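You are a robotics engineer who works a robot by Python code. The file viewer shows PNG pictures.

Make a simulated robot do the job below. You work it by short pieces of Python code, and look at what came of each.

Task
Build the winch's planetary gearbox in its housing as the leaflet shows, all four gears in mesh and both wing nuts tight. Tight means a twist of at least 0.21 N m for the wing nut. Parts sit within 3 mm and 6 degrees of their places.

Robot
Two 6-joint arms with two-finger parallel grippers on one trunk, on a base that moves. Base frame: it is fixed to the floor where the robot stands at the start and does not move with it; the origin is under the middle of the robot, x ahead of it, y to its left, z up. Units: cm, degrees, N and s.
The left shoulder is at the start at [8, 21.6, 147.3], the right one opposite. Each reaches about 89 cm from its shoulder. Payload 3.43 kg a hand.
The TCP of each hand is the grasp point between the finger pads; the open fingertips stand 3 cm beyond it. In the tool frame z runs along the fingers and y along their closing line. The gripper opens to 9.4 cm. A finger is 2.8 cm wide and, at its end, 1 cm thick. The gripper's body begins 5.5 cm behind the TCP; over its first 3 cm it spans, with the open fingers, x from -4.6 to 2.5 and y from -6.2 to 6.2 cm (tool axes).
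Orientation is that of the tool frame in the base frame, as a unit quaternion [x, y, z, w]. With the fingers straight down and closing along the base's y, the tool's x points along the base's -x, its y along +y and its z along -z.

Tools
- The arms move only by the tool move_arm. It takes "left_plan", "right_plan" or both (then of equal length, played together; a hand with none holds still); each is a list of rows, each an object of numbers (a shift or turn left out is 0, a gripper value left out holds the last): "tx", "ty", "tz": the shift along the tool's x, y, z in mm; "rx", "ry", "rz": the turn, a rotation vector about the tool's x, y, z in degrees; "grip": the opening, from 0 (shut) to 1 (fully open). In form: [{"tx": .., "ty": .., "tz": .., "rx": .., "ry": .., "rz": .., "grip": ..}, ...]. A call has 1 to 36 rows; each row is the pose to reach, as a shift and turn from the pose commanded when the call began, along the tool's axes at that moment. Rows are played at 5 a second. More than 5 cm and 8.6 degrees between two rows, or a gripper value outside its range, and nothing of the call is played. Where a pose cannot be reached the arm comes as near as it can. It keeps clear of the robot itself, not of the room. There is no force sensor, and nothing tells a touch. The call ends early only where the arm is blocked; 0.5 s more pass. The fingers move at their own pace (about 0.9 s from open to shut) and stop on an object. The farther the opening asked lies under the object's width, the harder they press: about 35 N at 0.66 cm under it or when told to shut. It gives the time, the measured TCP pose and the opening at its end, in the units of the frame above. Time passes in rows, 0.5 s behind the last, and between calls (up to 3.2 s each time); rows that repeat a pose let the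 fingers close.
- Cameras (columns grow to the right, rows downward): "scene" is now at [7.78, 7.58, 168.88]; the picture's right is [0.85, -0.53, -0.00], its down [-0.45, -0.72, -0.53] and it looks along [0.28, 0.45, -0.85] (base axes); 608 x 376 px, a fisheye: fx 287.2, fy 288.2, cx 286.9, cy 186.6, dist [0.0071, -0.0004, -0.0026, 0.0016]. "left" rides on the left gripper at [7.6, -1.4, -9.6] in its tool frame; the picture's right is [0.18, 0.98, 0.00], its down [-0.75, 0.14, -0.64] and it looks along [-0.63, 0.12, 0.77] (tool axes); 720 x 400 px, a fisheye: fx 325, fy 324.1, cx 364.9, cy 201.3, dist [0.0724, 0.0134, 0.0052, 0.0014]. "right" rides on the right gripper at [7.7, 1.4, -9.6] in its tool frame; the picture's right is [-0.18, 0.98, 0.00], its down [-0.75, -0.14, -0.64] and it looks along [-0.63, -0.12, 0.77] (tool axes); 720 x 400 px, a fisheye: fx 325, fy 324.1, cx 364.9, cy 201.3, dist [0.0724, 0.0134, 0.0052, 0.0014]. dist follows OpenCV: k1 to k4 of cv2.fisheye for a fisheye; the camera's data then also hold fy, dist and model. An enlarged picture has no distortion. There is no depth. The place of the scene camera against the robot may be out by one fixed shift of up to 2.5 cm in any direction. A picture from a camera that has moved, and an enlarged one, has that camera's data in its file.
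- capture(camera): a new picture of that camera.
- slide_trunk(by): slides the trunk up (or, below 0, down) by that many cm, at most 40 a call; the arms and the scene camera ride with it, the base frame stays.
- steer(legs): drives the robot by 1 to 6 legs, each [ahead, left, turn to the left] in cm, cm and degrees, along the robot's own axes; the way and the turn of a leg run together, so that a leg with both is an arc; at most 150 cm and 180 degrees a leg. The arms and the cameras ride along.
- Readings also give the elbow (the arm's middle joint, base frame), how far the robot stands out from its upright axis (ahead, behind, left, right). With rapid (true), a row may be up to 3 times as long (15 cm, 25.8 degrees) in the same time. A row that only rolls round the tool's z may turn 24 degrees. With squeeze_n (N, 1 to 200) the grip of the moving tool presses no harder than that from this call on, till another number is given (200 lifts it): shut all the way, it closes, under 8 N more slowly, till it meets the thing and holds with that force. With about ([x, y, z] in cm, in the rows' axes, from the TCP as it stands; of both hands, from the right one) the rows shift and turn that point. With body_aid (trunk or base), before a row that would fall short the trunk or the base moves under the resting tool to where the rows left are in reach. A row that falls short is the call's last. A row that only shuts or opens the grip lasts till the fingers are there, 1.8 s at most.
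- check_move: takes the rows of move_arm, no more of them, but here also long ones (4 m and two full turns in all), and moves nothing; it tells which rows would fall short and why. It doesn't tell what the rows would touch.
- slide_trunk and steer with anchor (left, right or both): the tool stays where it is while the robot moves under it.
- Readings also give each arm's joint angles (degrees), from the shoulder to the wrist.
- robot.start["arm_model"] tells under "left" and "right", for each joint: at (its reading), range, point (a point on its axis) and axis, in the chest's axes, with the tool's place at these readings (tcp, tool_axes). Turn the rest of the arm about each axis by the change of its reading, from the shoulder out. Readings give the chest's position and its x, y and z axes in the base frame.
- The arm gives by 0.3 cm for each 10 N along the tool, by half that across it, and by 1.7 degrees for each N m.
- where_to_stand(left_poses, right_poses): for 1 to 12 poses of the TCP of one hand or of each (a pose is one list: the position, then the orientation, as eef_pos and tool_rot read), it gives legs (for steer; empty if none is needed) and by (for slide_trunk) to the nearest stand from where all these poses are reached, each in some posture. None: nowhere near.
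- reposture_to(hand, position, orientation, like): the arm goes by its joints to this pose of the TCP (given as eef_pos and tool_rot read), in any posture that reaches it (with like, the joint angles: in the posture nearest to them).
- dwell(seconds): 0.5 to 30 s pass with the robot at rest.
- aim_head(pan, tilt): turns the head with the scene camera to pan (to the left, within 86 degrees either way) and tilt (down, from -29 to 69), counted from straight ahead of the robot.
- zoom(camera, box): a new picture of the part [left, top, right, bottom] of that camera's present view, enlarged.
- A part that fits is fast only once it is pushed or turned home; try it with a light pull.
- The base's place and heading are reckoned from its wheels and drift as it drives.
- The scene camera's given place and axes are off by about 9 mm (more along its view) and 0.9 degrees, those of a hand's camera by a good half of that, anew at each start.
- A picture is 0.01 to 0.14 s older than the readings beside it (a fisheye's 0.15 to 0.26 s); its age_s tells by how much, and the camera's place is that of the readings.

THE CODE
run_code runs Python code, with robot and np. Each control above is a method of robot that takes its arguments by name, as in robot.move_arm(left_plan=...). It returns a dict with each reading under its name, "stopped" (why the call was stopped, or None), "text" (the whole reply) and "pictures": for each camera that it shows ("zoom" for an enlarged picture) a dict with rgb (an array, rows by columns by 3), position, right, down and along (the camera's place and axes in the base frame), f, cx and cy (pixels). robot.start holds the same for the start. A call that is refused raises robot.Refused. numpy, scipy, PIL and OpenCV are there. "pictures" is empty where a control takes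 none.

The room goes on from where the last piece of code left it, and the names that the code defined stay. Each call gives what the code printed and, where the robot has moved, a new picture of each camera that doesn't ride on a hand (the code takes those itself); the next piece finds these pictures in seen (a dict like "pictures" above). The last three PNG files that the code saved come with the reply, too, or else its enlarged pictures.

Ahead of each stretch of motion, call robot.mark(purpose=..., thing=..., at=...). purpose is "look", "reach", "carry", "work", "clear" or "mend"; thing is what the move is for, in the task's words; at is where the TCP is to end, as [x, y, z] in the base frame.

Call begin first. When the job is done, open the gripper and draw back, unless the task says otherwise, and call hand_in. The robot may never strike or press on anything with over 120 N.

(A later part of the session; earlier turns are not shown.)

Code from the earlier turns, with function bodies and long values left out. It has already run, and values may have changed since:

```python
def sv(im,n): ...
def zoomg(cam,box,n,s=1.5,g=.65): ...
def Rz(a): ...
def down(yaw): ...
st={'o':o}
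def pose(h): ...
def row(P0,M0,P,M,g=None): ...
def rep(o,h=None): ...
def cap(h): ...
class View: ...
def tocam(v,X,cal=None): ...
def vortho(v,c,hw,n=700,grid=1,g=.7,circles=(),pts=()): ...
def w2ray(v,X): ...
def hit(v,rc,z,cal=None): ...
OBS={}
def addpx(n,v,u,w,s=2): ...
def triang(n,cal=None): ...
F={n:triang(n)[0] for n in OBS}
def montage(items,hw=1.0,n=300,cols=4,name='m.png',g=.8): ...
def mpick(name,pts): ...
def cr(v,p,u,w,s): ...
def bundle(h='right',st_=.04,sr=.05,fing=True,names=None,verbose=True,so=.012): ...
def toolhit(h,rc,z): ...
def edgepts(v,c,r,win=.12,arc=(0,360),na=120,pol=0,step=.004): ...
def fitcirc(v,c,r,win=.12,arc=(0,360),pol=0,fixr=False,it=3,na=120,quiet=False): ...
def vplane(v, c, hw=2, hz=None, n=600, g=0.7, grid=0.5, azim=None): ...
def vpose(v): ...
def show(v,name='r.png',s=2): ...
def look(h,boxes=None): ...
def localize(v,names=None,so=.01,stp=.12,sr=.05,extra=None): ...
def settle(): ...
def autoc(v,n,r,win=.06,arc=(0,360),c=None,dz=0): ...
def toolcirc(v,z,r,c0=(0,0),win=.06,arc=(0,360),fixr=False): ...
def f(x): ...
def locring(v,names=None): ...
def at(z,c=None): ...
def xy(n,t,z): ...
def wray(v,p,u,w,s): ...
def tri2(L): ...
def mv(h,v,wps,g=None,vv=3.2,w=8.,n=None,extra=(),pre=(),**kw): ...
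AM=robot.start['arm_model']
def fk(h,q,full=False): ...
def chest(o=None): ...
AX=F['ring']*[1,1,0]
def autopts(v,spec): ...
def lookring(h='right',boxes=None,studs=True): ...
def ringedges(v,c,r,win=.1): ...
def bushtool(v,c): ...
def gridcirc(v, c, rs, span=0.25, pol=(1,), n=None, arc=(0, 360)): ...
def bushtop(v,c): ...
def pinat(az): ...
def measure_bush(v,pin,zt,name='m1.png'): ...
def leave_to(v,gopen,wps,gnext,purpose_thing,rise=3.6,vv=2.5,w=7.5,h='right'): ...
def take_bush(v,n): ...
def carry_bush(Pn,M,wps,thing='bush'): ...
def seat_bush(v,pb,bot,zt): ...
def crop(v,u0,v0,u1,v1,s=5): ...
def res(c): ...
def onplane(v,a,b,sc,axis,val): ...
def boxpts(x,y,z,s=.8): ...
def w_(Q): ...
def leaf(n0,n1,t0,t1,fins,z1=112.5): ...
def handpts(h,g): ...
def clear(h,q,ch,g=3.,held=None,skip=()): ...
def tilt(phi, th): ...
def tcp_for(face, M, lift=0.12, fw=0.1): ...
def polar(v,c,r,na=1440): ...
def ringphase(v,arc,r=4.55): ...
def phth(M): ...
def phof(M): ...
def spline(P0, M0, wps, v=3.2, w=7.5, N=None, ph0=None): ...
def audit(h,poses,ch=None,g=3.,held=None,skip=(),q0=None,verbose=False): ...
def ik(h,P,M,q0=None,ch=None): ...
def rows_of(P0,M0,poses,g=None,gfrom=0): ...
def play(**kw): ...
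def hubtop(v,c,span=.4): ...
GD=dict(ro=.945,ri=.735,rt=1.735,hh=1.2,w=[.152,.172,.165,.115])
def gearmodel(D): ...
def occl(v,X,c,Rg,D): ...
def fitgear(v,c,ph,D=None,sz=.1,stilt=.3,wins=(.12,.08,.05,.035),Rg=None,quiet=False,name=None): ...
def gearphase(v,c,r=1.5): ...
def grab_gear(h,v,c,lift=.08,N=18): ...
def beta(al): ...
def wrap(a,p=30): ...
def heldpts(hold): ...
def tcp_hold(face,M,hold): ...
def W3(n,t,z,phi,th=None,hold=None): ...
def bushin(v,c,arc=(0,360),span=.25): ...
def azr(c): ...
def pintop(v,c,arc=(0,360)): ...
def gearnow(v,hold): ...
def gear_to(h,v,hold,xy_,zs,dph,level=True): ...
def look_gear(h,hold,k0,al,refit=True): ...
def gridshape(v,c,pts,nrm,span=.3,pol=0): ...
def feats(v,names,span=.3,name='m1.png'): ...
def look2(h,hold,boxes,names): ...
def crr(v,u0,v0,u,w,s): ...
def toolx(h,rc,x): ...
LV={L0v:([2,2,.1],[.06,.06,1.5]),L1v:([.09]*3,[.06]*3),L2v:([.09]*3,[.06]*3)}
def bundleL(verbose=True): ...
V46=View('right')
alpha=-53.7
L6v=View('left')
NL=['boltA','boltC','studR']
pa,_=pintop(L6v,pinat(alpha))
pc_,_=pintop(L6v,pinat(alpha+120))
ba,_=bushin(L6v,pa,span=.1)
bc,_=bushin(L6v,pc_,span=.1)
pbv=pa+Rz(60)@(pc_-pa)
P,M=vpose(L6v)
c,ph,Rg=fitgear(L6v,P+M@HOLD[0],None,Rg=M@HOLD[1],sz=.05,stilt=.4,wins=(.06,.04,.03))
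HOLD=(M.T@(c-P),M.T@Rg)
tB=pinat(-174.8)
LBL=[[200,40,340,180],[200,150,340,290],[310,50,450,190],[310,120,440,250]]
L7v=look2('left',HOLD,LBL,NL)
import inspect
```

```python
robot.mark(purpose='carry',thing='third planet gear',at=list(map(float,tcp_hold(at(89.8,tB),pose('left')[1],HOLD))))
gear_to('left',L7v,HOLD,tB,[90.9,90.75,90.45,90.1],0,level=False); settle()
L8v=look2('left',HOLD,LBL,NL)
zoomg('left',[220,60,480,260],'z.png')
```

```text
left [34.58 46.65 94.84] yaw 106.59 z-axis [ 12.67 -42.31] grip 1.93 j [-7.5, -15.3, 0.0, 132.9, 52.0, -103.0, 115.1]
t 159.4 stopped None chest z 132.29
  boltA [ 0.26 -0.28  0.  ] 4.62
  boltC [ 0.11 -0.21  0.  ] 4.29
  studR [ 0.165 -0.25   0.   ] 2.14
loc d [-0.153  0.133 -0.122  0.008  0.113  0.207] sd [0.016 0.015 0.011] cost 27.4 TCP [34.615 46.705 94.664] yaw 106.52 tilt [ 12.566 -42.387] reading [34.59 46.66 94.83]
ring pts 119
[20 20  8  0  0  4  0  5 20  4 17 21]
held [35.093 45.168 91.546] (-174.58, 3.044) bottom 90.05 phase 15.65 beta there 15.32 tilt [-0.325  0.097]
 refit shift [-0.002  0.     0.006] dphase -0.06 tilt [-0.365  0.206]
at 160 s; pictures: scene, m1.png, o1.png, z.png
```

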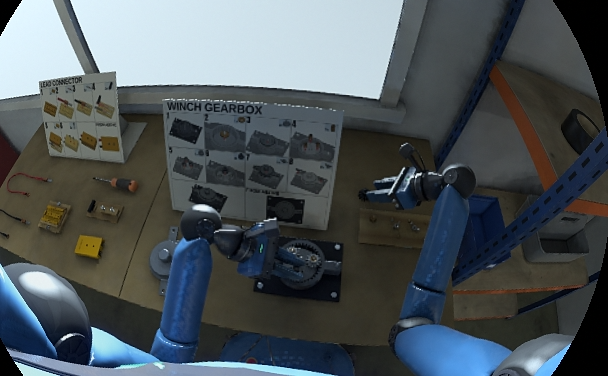

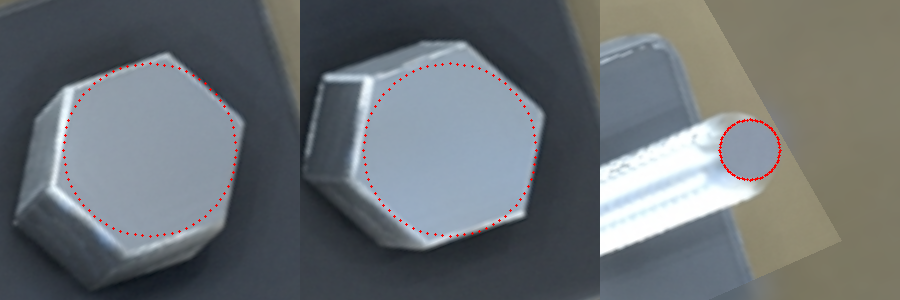

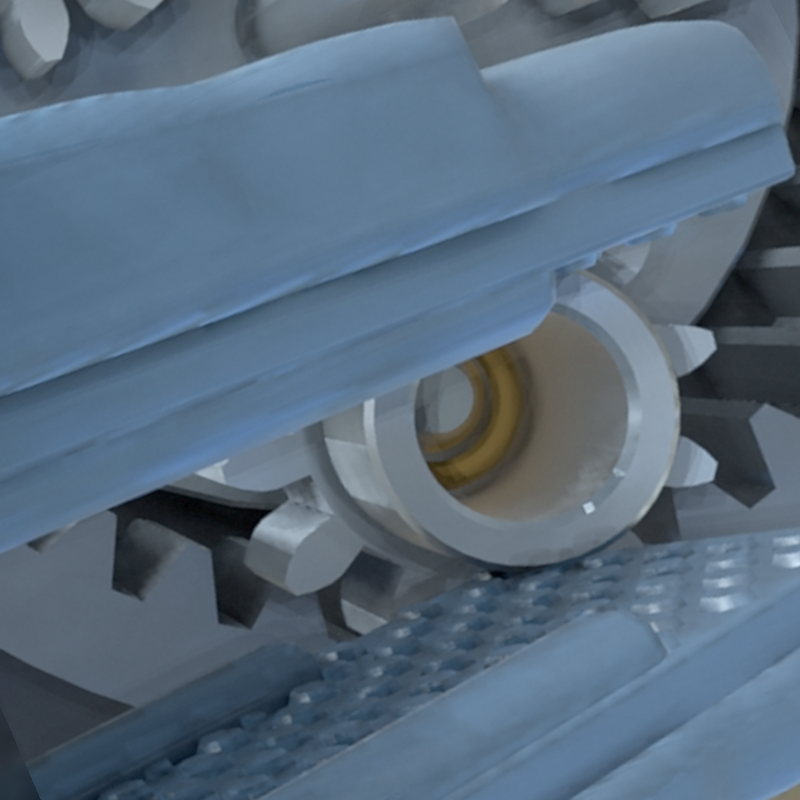

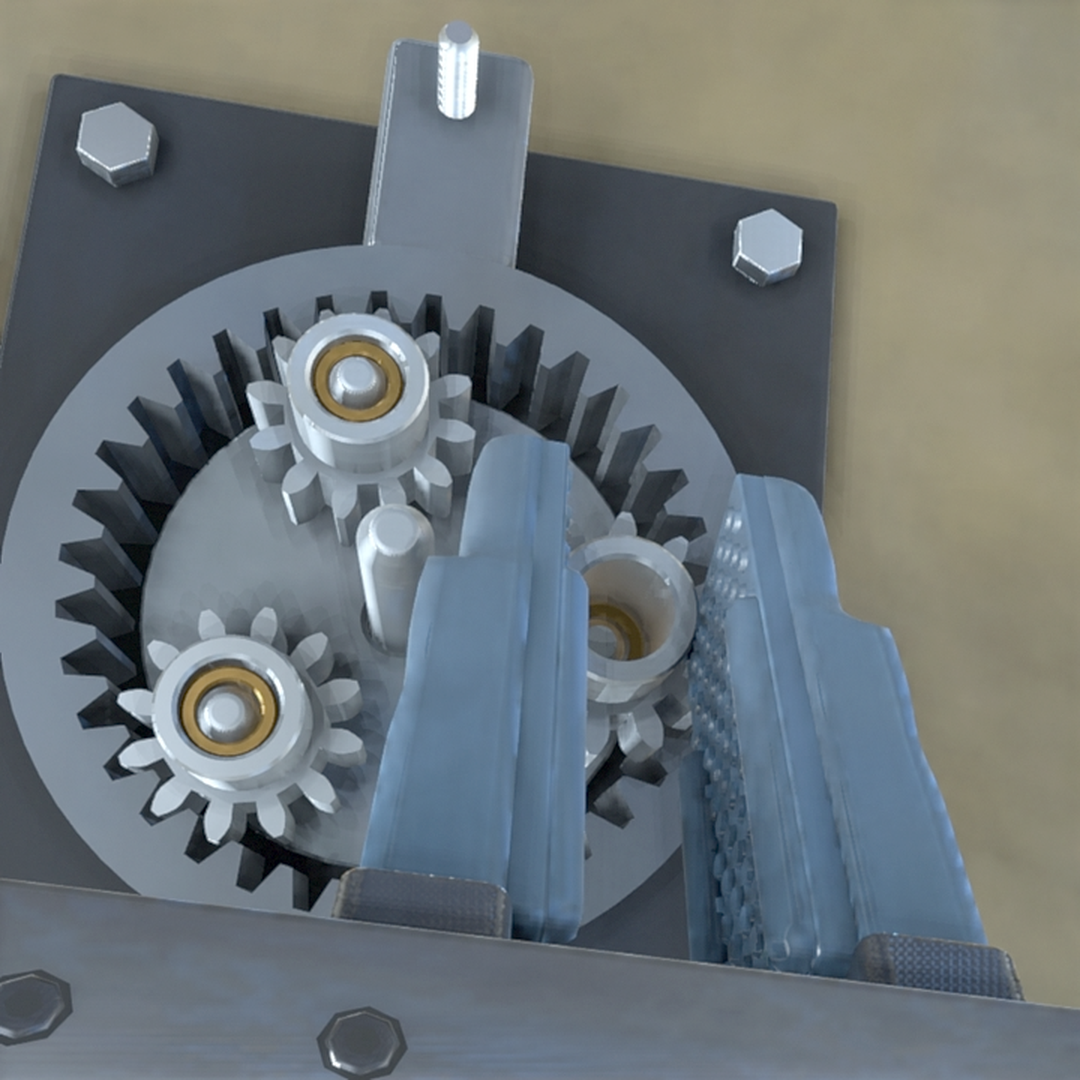

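```python
tB2=pinat(-174.7)
gear_to('left',L8v,HOLD,tB2,[90.05,89.75,89.4],0,level=False); settle()
L9v=look2('left',HOLD,LBL,NL)
zoomg('left',[290,110,450,260],'z.png')
```

```text
left [34.56 46.54 94.01] yaw 106.47 z-axis [ 12.59 -42.5 ] grip 1.93 j [-7.5, -15.6, 0.0, 131.8, 51.8, -102.1, 114.1]
t 160.8 stopped None chest z 132.29
  boltA [ 0.165 -0.075  0.   ] 3.74
  boltC [ 0.13 -0.07  0.  ] 5.06
  studR [0.11  0.235 0.   ] 1.64
loc d [-0.178 -0.017  0.137  0.197  0.     0.045] sd [0.018 0.019 0.017] cost 237.6 TCP [34.668 46.625 94.158] yaw 106.59 tilt [ 12.603 -42.187] reading [34.55 46.54 94.01]
ring pts 116
[21 20  6  0  0  2  0  7 20  3 16 21]
held [35.147 45.104 91.033] (-173.27, 2.997) bottom 89.53 phase 15.72 beta there 12.70 tilt [-0.299 -0.192]
 refit shift [-0.003  0.003  0.009] dphase -0.09 tilt [-0.288 -0.081]
at 161 s; pictures: scene, m1.png, o1.png, z.png
```

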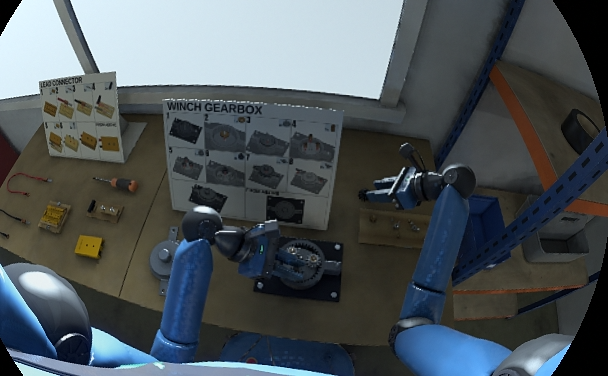

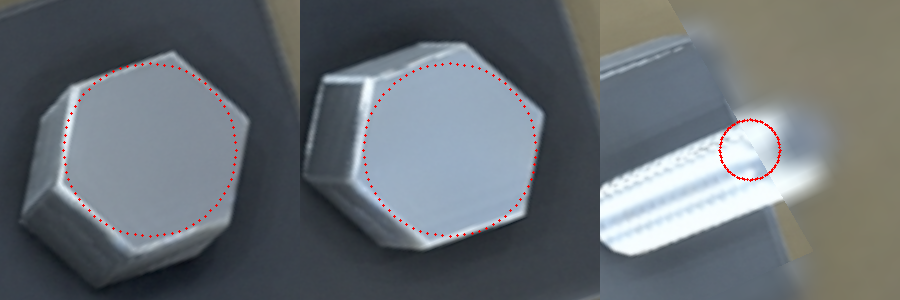

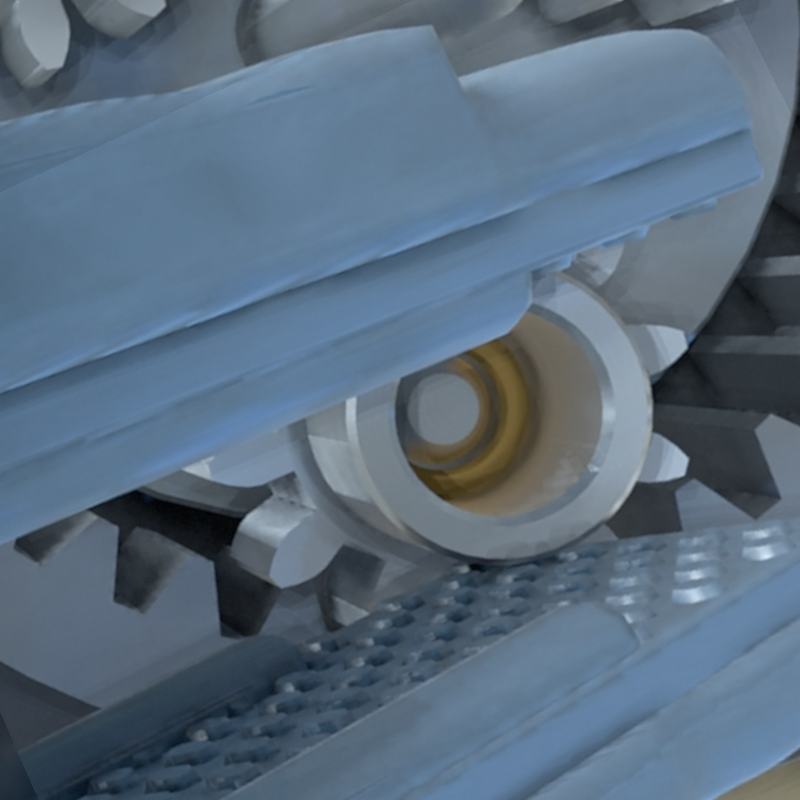

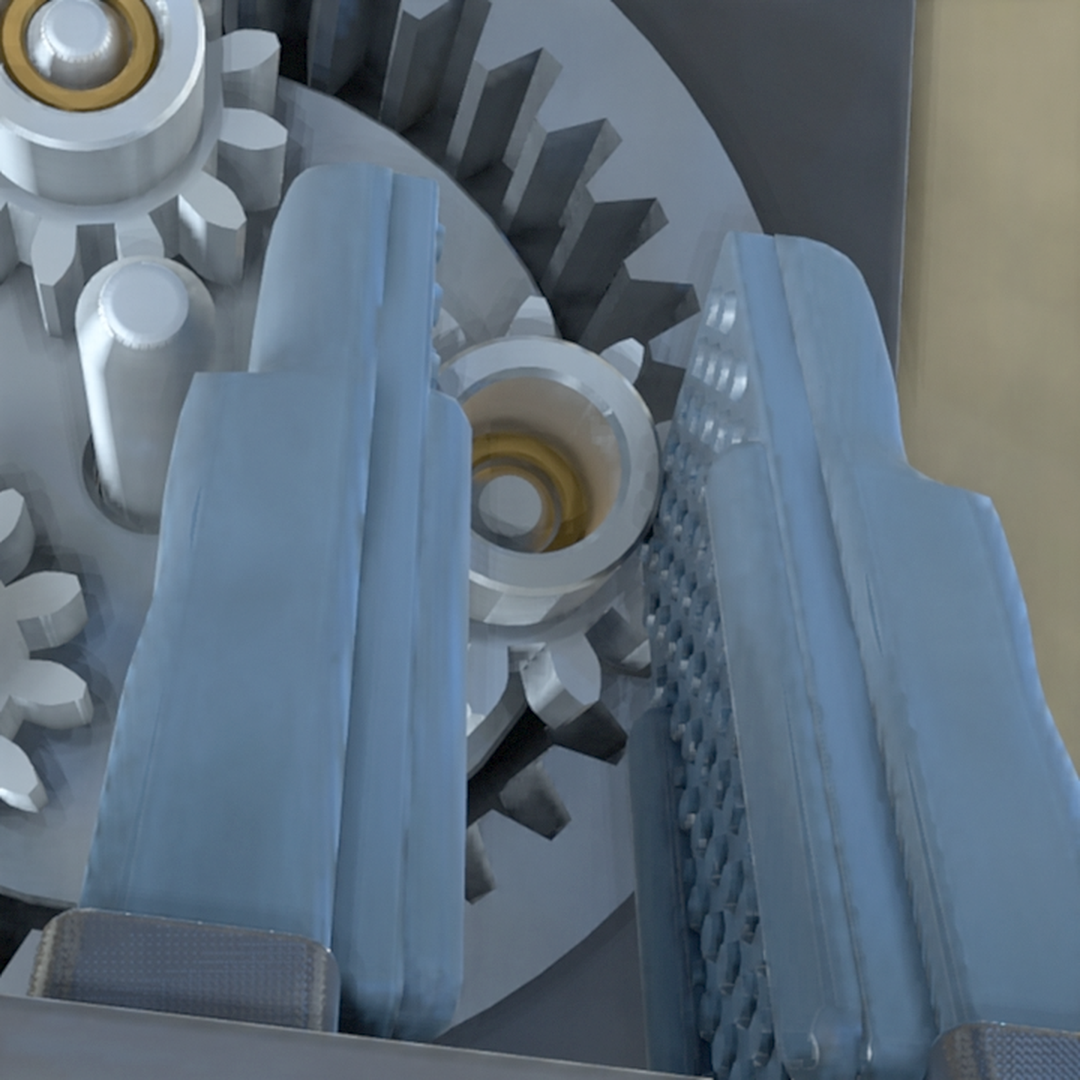

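```python
LBL=[[190,35,340,185],[190,150,340,300],[310,40,460,190],[310,120,440,250],[270,20,370,120]]
L9v=look2('left',HOLD,LBL,NL)
```

```text
boltA [ 0.165 -0.075  0.   ] 3.55
  boltC [ 0.13  -0.075  0.   ] 4.94
  studR [ 0.135 -0.09   0.   ] 2.81
loc d [-0.146  0.093 -0.005 -0.033  0.033  0.034] sd [0.016 0.015 0.01 ] cost 8.6 TCP [34.693 46.687 94.028] yaw 106.58 tilt [ 12.574 -42.336] reading [34.55 46.54 94.01]
ring pts 131
[21 20  6  0  0  2  0  7 20 14 20 21]
held [35.17  45.153 90.909] (-174.17, 2.969) bottom 89.41 phase 15.71 beta there 14.50 tilt [-0.267  0.038]
 refit shift [-0.003  0.002  0.008] dphase -0.09 tilt [-0.262  0.145]
at 161 s; pictures: m1.png, o1.png
```

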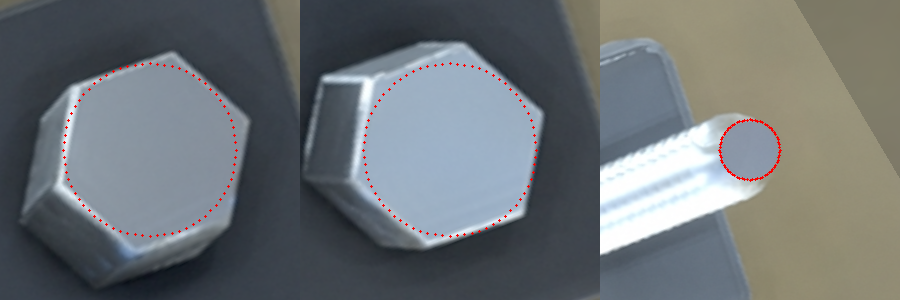

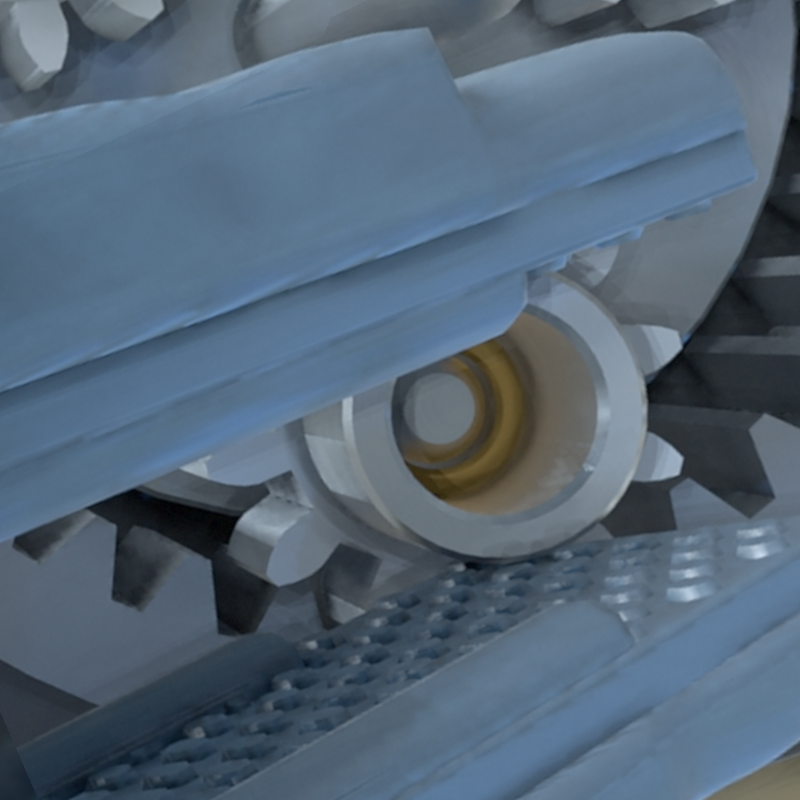

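```python
gear_to('left',L9v,HOLD,pinat(-174.5),[89.0,88.6,88.27],0,level=False); settle()
LBL=[[180,25,340,185],[180,150,340,310],[310,30,470,190],[310,120,440,250],[260,5,370,115]]
L10v=look2('left',HOLD,LBL,NL)
zoomg('left',[230,80,450,280],'z.png')
```

```text
left [34.77 46.71 92.98] yaw 106.45 z-axis [ 12.51 -42.47] grip 1.93 j [-7.4, -16.2, 0.0, 130.2, 51.5, -100.9, 112.3]
t 162.1 stopped None chest z 132.29
  boltA [ 0.155 -0.08   0.   ] 3.61
  boltC [ 0.135 -0.04   0.   ] 5.29
  studR [ 0.14 -0.05  0.  ] 2.89
loc d [-0.193  0.072  0.034 -0.016  0.035  0.165] sd [0.016 0.014 0.011] cost 16.9 TCP [34.719 46.775 92.924] yaw 106.48 tilt [ 12.465 -42.426] reading [34.77 46.71 92.98]
ring pts 130
[21 20  7  0  0  0  0 11 20 10 20 21]
held [35.19  45.234 89.807] (-175.7, 2.941) bottom 88.31 phase 15.61 beta there 17.56 tilt [-0.21   0.145]
 refit shift [-0.004  0.008  0.022] dphase 0.01 tilt [-0.176  0.229]
at 163 s; pictures: scene, m1.png, o1.png, z.png
```

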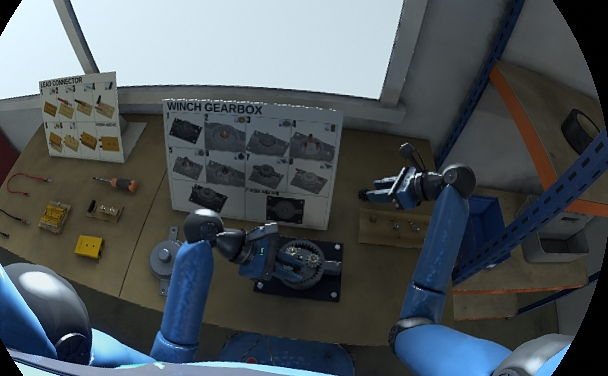

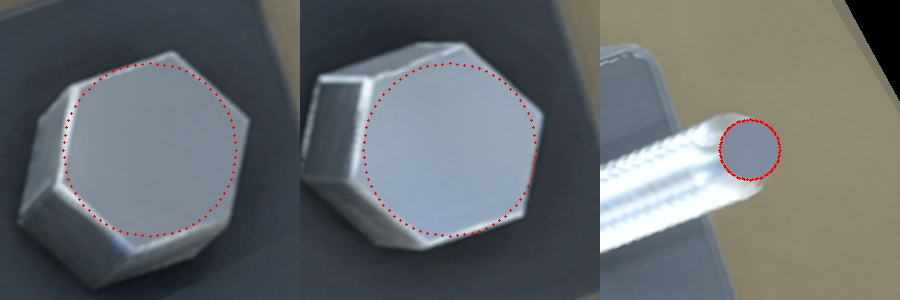

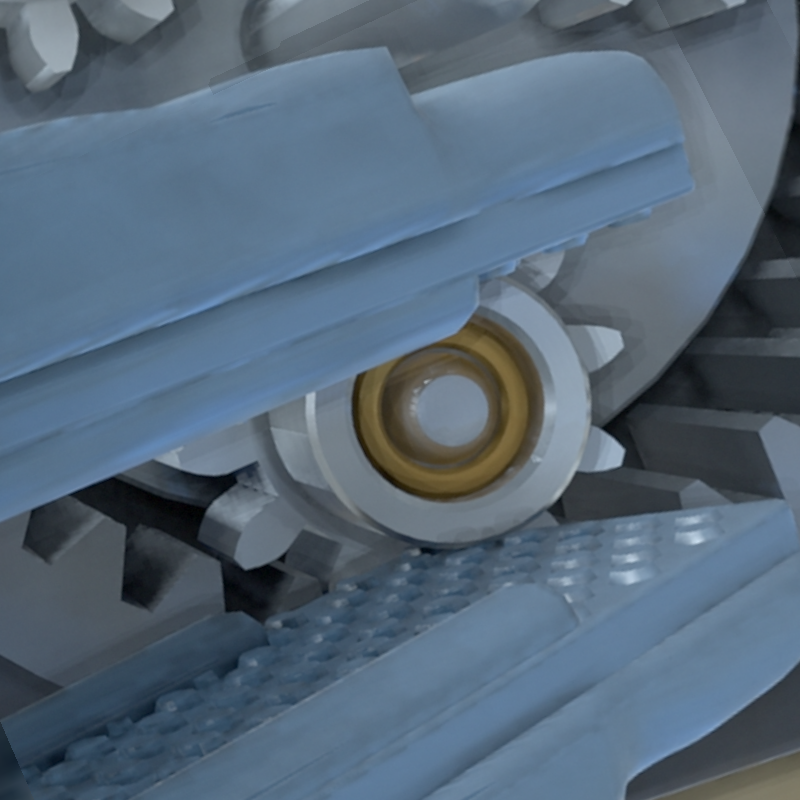

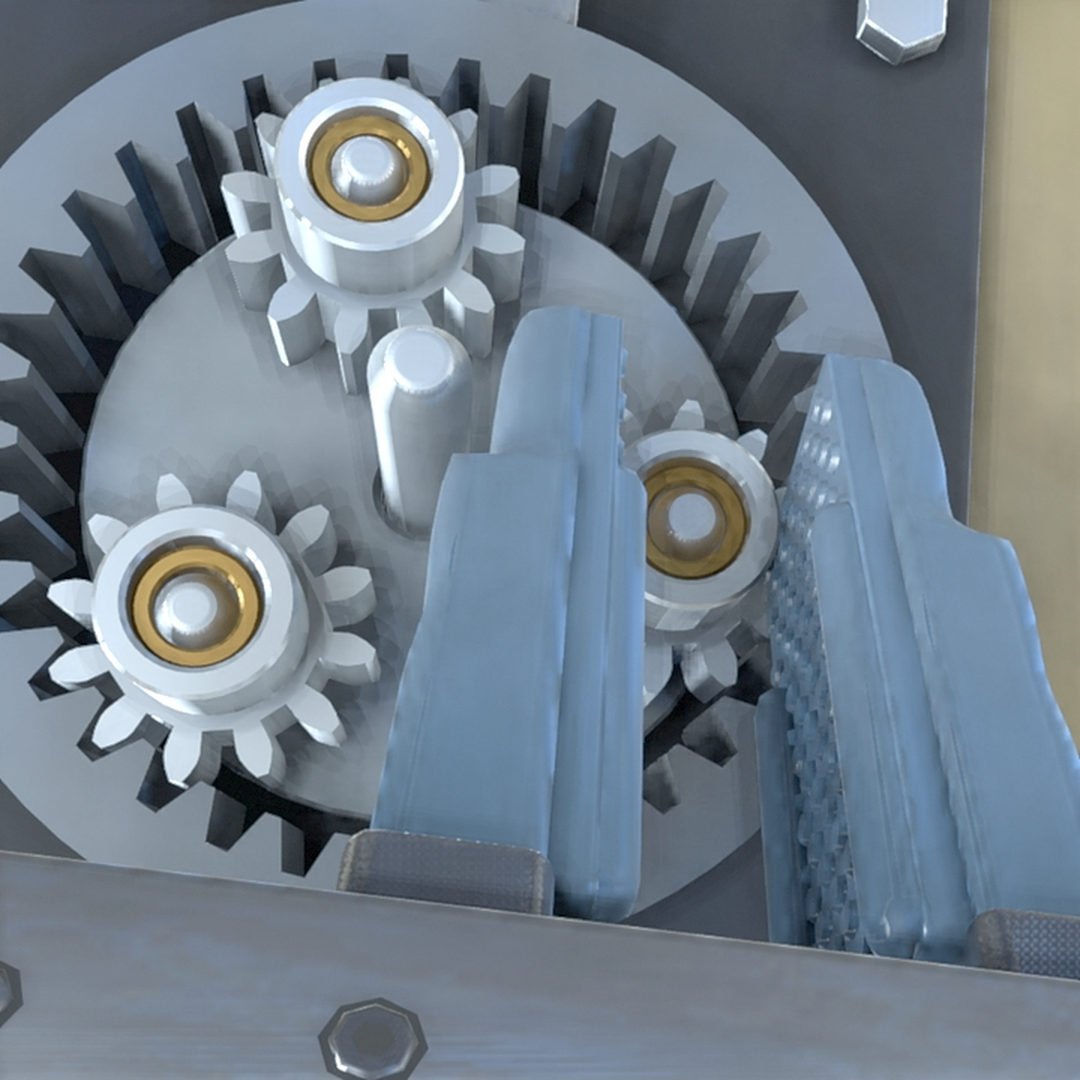

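```python
P,M=vpose(L10v)
robot.mark(purpose='clear',thing='third planet gear',at=list(map(float,P+[-.3,0,4])))
g=2.35/9.4
yv=M[:,1]; print(yv)
out=np.array([-1,-.3,0.])
rows=[row(P,M,P,M,g),row(P,M,P,M,g),row(P,M,P+[0,0,.6],M,g),row(P,M,P+[-.05,0,1.8],M,g),row(P,M,P+[-.2,-.05,3.2],M,g),row(P,M,P+[-.4,-.1,4],M,g)]
play(left_plan=rows); settle()
zoomg('left',[200,40,480,280],'z.png')
```

```text
[-0.959 -0.284  0.002]
left [34.29 46.77 96.87] yaw 106.12 z-axis [ 12.19 -42.48] grip 2.32 j [-7.3, -14.1, 0.0, 136.2, 53.1, -106.1, 118.7]
t 164.7 stopped None chest z 132.29
at 165 s; pictures: scene, z.png
```

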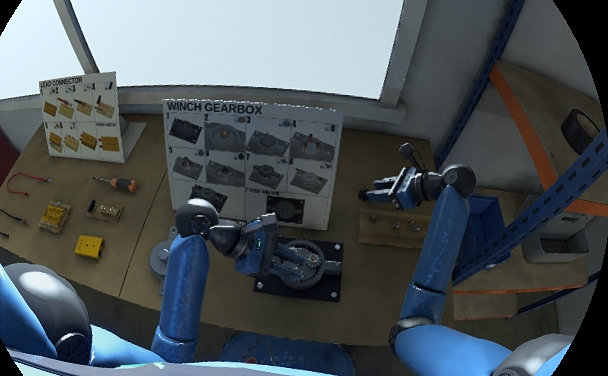

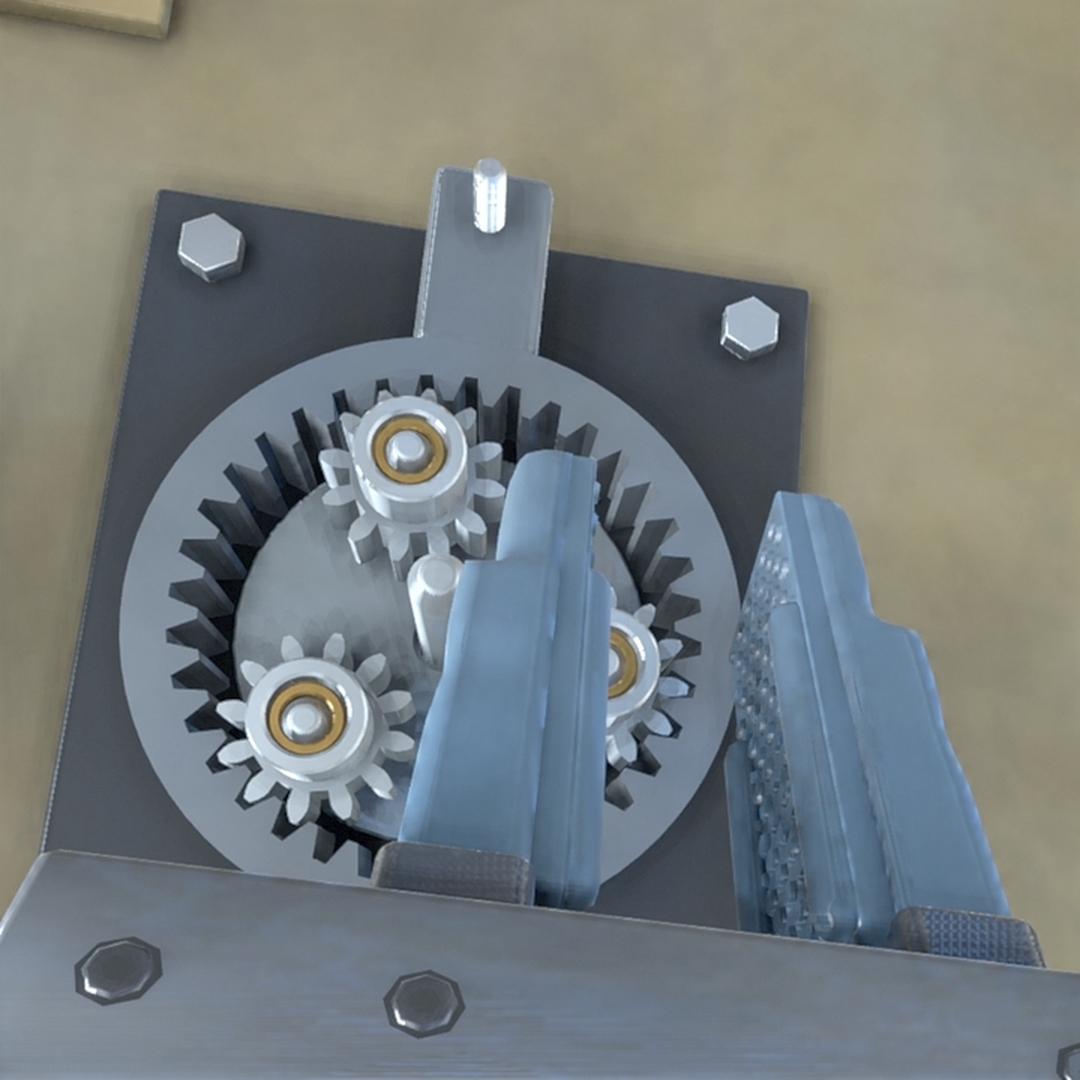

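```python
L11v=View('left',False,[[200,55,340,195],[200,150,340,290],[300,70,440,210],[300,150,420,270],[280,40,360,120],[260,110,340,190],[240,170,320,250]])
feats(L11v,['boltA','boltC','studR']); locring(L11v,['boltA','boltC','studR'])
PL={}
for nm,az in [('A',-54.5),('C',65.5),('B',-174.5)]:
    c0=at(89.8,pinat(az)); ph0=gearphase(L11v,c0) if nm!='B' else 15.6
    c,ph,Rg=fitgear(L11v,c0,ph0,wins=(.1,.06,.04,.03),sz=.2,name='g%s.png'%nm); print(nm,azr(c),'beta',beta(azr(c)[0])); PL[nm]=(c,ph)
```

```text
boltA [ 0.13 -0.03  0.  ] 3.73
  boltC [ 0.075 -0.045  0.   ] 4.38
  studR [ 0.1  -0.04  0.  ] 2.45
loc d [-0.128  0.021 -0.006  0.008  0.     0.085] sd [0.016 0.016 0.009] cost 13.3 TCP [34.295 46.744 96.896] yaw 106.33 tilt [ 12.32  -42.492] reading [34.31 46.78 96.87]
ring pts 167
[20 20  9  0  1 19  5 19 20 16 17 21]
gear [39.857 43.048 89.693] phase 12.65 tilt [-0.16  0.42] n 110 mad 0.0104 bias [ 0.011  0.01   0.005  0.002 -0.002 -0.001  0.008]
A (-54.24, 2.966) beta 14.640000000000015
gear [39.304 48.163 89.859] phase 13.24 tilt [-0.148  0.001] n 171 mad 0.0014 bias [-0.001 -0.002 -0.001  0.     0.    -0.001 -0.   ]
C (66.45, 2.954) beta 13.259999999999991
gear [35.148 45.226 89.878] phase 15.73 tilt [-0.002 -0.177] n 69 mad 0.0028 bias [ 0.027 -0.     0.     0.     0.003 -0.     0.   ]
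B (-175.6, 2.984) beta 17.360000000000014
at 165 s; pictures: gA.png, gC.png, gB.png
```

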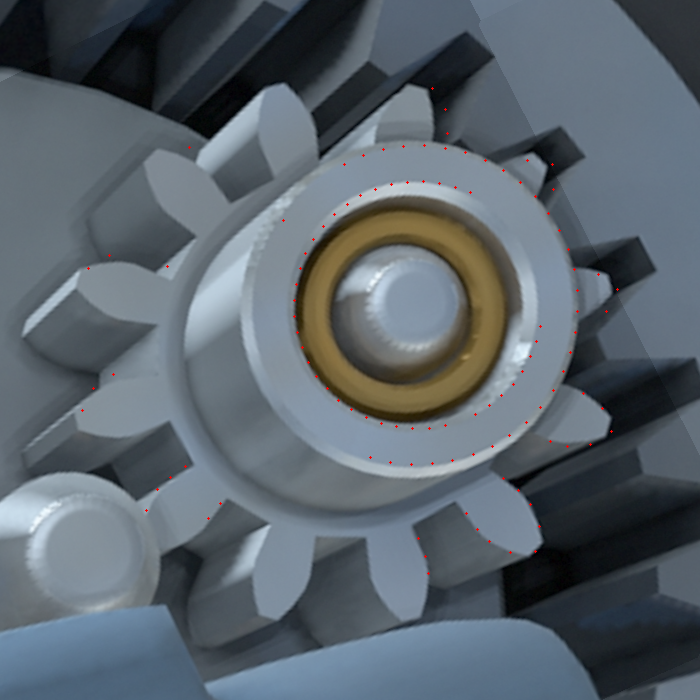

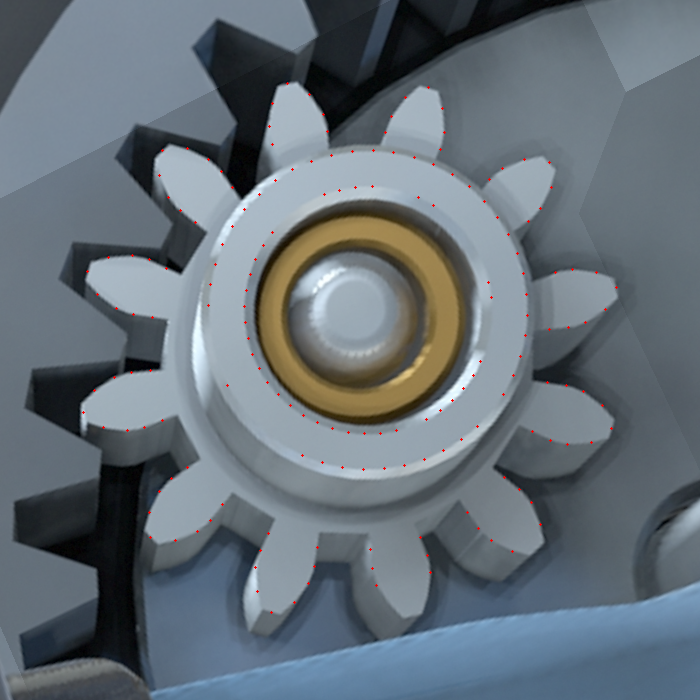

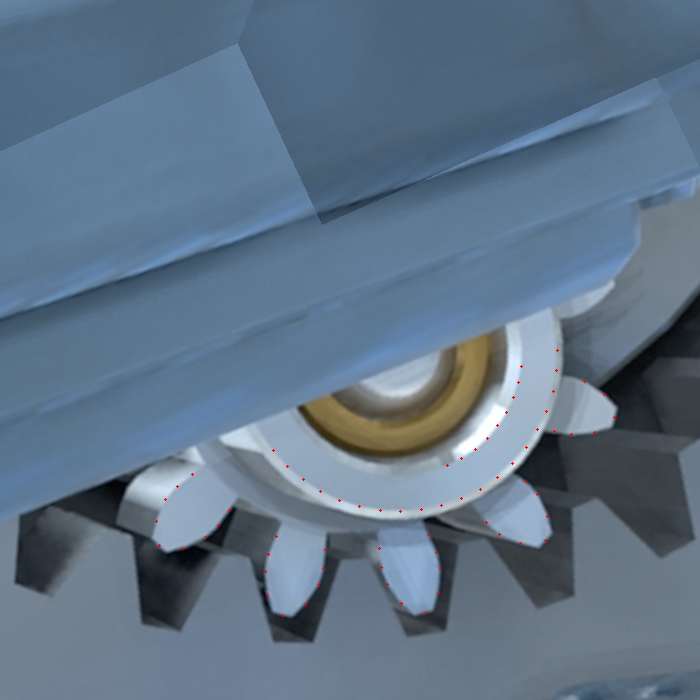

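```python
best=[]
for dz in (0,.08):
  for dx in (-.05,0,.05):
    for dy in (-.05,0,.05):
        c0=at(89.8+dz,pinat(-54.2))+[dx,dy,0]
        c,ph,Rg=fitgear(L11v,c0,14.4,wins=(.05,.04,.03),sz=.1,quiet=True); e=st['e']; best.append((np.mean(abs(e)<.006),c,ph,Rg))
best.sort(key=lambda x:-x[0])
for b in best[:5]: print(round(b[0],2),b[1],azr(b[1]),round(b[2],2))
c,ph,Rg=fitgear(L11v,best[0][1],None,Rg=best[0][3],wins=(.03,.03),name='gA.png'); PL['A']=(c,ph)
```

```text
0.63 [39.801 43.154 89.879] (-53.91, 2.848) 14.33
0.63 [39.801 43.153 89.876] (-53.92, 2.849) 14.32
0.62 [39.801 43.154 89.879] (-53.91, 2.848) 14.33
0.6 [39.803 43.15  89.87 ] (-53.92, 2.852) 14.32
0.34 [39.81  43.14  89.877] (-53.93, 2.865) 14.81
gear [39.8   43.155 89.881] phase 14.34 tilt [ 0.001 -0.029] n 152 mad 0.0033 bias [ 0.017  0.003  0.002  0.     0.    -0.003 -0.003]
at 165 s; pictures: gA.png
```

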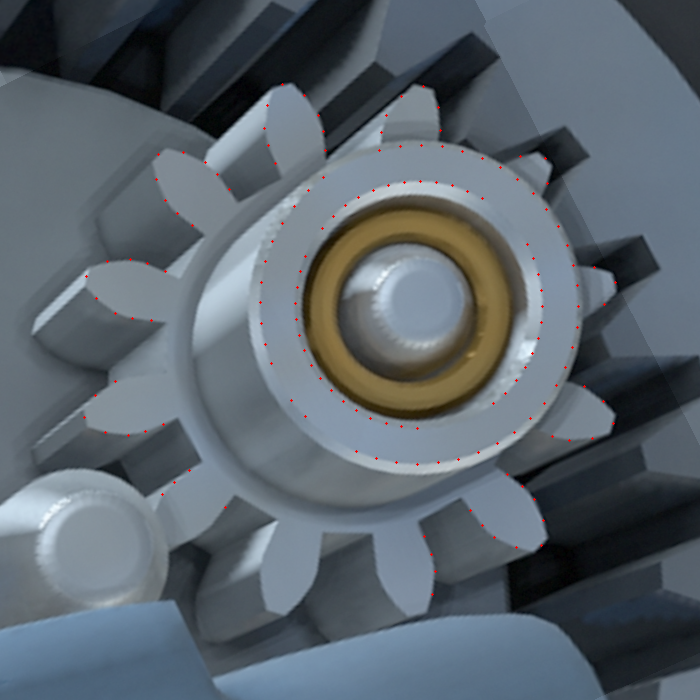

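```python
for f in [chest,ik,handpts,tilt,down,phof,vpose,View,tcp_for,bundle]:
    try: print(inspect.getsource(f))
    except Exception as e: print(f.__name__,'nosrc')
C0,A0=chest(); print(C0,A0)
for dz in (0,7,14,16):
    ch=(C0+[0,0,dz],A0); audit('right',[pose('right')],ch)
    Pl,Ml=pose('left'); audit('left',[(Pl+[0,0,dz],Ml)],ch)
print(AM['right']['range'],AM['left']['range'])
print({k:F[k] for k in F})
```

```text
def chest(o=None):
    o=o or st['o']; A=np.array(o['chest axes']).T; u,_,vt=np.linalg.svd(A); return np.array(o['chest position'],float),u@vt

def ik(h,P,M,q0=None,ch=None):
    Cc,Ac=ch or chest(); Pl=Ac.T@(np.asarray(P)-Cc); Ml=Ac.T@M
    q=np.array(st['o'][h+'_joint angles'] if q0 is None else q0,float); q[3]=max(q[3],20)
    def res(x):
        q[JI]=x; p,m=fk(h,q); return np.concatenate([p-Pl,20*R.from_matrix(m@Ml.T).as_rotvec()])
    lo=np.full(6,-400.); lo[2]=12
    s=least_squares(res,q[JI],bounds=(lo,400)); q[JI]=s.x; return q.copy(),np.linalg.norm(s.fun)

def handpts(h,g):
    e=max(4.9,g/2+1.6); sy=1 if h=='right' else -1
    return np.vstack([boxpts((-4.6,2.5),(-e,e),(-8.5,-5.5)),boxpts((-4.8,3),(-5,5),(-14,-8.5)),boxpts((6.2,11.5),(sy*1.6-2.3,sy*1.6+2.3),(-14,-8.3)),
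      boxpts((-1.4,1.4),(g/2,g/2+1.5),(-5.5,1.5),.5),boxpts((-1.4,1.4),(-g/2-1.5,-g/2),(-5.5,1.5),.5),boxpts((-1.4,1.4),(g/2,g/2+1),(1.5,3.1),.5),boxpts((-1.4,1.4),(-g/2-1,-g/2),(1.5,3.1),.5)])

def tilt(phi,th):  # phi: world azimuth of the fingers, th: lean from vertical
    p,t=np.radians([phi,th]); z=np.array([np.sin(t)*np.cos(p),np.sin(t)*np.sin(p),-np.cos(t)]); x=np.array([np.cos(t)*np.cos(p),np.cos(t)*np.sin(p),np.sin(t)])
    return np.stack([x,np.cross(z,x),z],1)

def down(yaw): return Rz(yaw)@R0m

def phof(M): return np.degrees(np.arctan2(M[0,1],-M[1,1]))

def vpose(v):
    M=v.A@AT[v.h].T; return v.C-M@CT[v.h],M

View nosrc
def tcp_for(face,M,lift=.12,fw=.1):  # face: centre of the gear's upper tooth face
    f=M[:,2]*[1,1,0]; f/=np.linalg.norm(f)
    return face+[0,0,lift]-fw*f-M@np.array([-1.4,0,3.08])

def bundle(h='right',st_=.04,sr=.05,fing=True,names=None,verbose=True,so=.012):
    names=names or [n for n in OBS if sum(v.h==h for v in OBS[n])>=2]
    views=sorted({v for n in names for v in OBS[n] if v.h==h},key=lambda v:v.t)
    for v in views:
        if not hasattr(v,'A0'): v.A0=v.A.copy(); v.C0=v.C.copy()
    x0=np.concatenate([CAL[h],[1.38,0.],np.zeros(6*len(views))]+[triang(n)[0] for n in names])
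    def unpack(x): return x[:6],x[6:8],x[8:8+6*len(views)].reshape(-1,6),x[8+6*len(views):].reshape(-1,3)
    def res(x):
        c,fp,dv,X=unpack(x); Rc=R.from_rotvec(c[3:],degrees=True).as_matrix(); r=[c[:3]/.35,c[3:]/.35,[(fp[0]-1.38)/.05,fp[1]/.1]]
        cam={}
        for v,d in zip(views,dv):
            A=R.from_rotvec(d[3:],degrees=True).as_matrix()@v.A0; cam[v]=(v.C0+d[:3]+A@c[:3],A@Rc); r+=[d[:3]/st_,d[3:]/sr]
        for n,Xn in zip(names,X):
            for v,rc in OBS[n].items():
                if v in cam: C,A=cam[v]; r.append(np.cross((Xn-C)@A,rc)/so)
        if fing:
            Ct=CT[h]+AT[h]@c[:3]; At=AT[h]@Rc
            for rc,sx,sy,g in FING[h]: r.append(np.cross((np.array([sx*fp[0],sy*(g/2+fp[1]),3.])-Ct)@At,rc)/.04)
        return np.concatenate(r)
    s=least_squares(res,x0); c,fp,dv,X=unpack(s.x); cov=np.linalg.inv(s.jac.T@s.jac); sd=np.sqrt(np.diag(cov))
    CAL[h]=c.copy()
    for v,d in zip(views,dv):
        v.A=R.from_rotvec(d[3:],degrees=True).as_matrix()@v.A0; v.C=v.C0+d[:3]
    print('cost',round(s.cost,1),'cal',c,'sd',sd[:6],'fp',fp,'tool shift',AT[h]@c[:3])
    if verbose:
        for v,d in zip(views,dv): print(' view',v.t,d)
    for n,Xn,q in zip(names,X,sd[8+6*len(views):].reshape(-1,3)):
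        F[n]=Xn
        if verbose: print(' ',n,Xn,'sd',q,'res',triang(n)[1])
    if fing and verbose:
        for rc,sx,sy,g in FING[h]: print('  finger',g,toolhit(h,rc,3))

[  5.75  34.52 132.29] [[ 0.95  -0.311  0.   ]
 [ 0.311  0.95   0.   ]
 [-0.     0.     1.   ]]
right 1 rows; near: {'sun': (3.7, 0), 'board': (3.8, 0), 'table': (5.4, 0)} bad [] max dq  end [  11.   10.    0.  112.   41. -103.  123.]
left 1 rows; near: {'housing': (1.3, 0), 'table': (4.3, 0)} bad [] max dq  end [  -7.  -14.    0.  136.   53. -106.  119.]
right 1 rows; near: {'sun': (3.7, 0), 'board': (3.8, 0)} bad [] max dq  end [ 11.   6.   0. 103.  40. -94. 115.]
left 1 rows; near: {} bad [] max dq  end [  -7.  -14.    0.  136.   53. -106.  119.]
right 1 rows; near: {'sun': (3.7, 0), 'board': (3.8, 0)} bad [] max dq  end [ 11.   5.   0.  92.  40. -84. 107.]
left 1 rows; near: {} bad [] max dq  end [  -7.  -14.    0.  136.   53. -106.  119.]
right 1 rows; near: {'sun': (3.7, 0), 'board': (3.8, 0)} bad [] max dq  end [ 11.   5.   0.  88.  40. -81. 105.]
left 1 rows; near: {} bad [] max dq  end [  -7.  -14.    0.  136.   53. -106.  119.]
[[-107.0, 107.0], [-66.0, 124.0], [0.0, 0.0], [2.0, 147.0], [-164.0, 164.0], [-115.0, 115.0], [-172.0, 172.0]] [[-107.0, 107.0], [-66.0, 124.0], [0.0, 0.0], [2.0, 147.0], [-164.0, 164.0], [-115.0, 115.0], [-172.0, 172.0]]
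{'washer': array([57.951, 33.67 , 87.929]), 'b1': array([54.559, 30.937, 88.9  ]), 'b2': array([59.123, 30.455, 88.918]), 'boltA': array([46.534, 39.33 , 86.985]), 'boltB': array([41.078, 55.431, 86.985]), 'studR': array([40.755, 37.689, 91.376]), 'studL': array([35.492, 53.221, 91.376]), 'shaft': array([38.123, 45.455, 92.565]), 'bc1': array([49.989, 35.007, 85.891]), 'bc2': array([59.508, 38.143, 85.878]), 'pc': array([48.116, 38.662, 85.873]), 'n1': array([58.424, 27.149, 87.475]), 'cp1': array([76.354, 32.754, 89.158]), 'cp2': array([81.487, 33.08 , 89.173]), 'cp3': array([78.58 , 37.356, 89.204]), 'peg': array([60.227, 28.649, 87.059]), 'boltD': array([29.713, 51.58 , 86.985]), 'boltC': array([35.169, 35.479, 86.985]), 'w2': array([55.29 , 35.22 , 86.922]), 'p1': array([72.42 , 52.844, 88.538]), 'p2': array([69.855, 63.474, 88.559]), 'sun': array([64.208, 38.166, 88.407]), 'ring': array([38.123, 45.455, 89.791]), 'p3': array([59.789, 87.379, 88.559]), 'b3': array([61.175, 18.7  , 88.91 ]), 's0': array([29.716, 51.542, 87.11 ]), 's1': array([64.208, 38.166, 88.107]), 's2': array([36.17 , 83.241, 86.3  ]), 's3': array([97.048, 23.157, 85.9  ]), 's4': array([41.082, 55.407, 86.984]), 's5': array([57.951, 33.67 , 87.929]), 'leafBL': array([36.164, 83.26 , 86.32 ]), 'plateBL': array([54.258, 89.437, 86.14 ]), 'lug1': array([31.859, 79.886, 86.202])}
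at 165 s; pictures: none, as the robot has not moved
```

```python
S0=View('right',True,[])
show(S0,'s0.png') if 0 else None
print([a for a in dir(S0) if not a.startswith('__')])
zoomg('right',[160,0,560,400],'z.png')
```

```text
['A', 'C', 'add', 'grip', 'h', 'p', 't', 'tcp', 'tiles']
at 165 s; pictures: z.png
```

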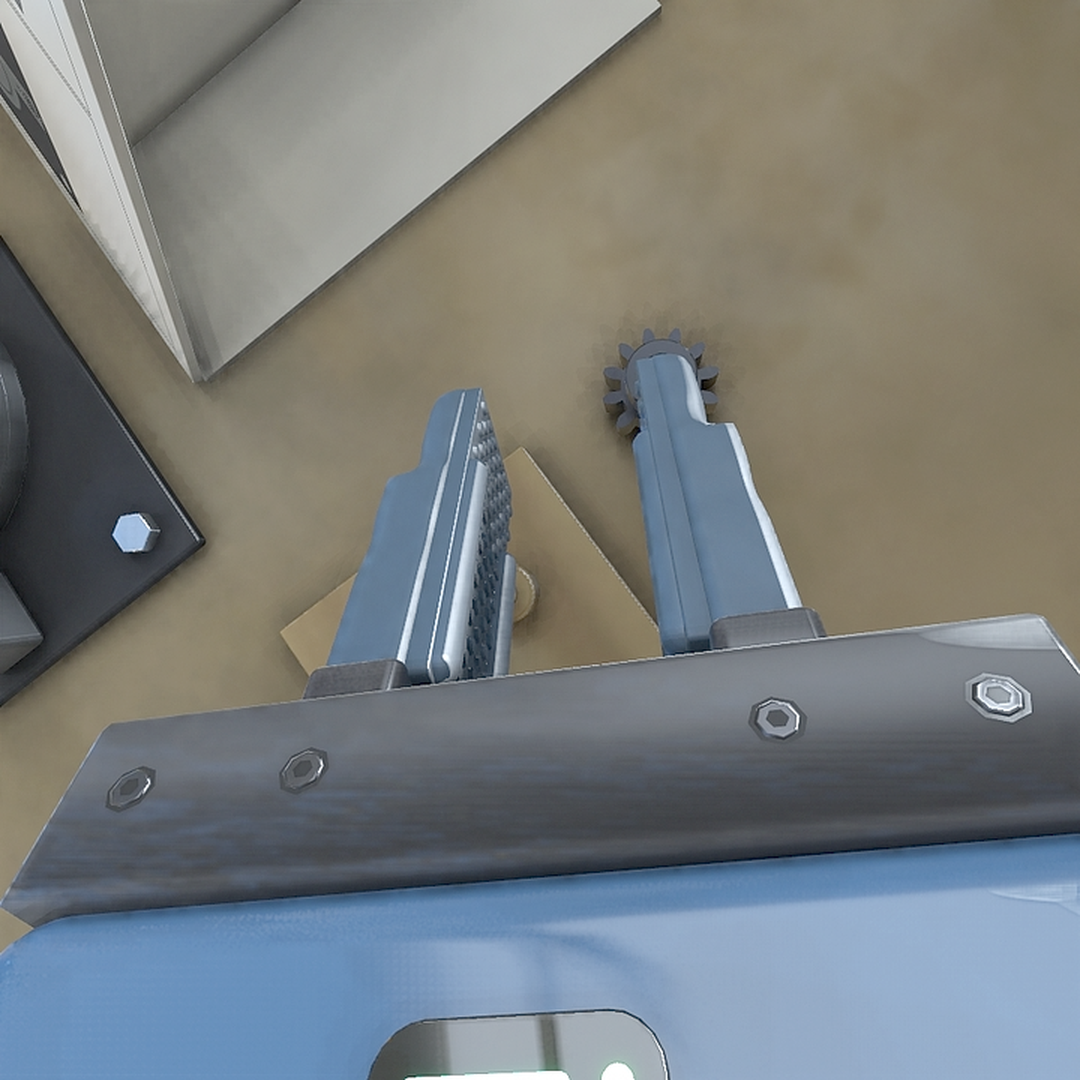

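```python
S0.add([370,105,450,185])
sv(vortho(S0,at(87.4,F['sun']),2.5,800,1),'o1.png')
print(gearphase(S0,at(87.4,F['sun'])))
print({v.t:(v.h) for v in OBS['sun']})
GS=dict(GD); GS['ri']=.58; GS['pol']=0
c0=at(87.4,F['sun']); ph=gearphase(S0,c0)
c,ph,Rg=fitgear(S0,c0,ph,GS,sz=.02,wins=(.15,.1,.06,.04),name='g.png')
```

```text
10.928238793875067
{17.1: 'right', 14.4: 'right', 36.4: 'right', 39.7: 'right'}
gear [64.205 38.051 87.407] phase 10.29 tilt [-0.285 -0.079] n 59 mad 0.0049 bias [ 0.001  0.    -0.026  0.003  0.006  0.01   0.004]
at 165 s; pictures: o1.png, g.png
```

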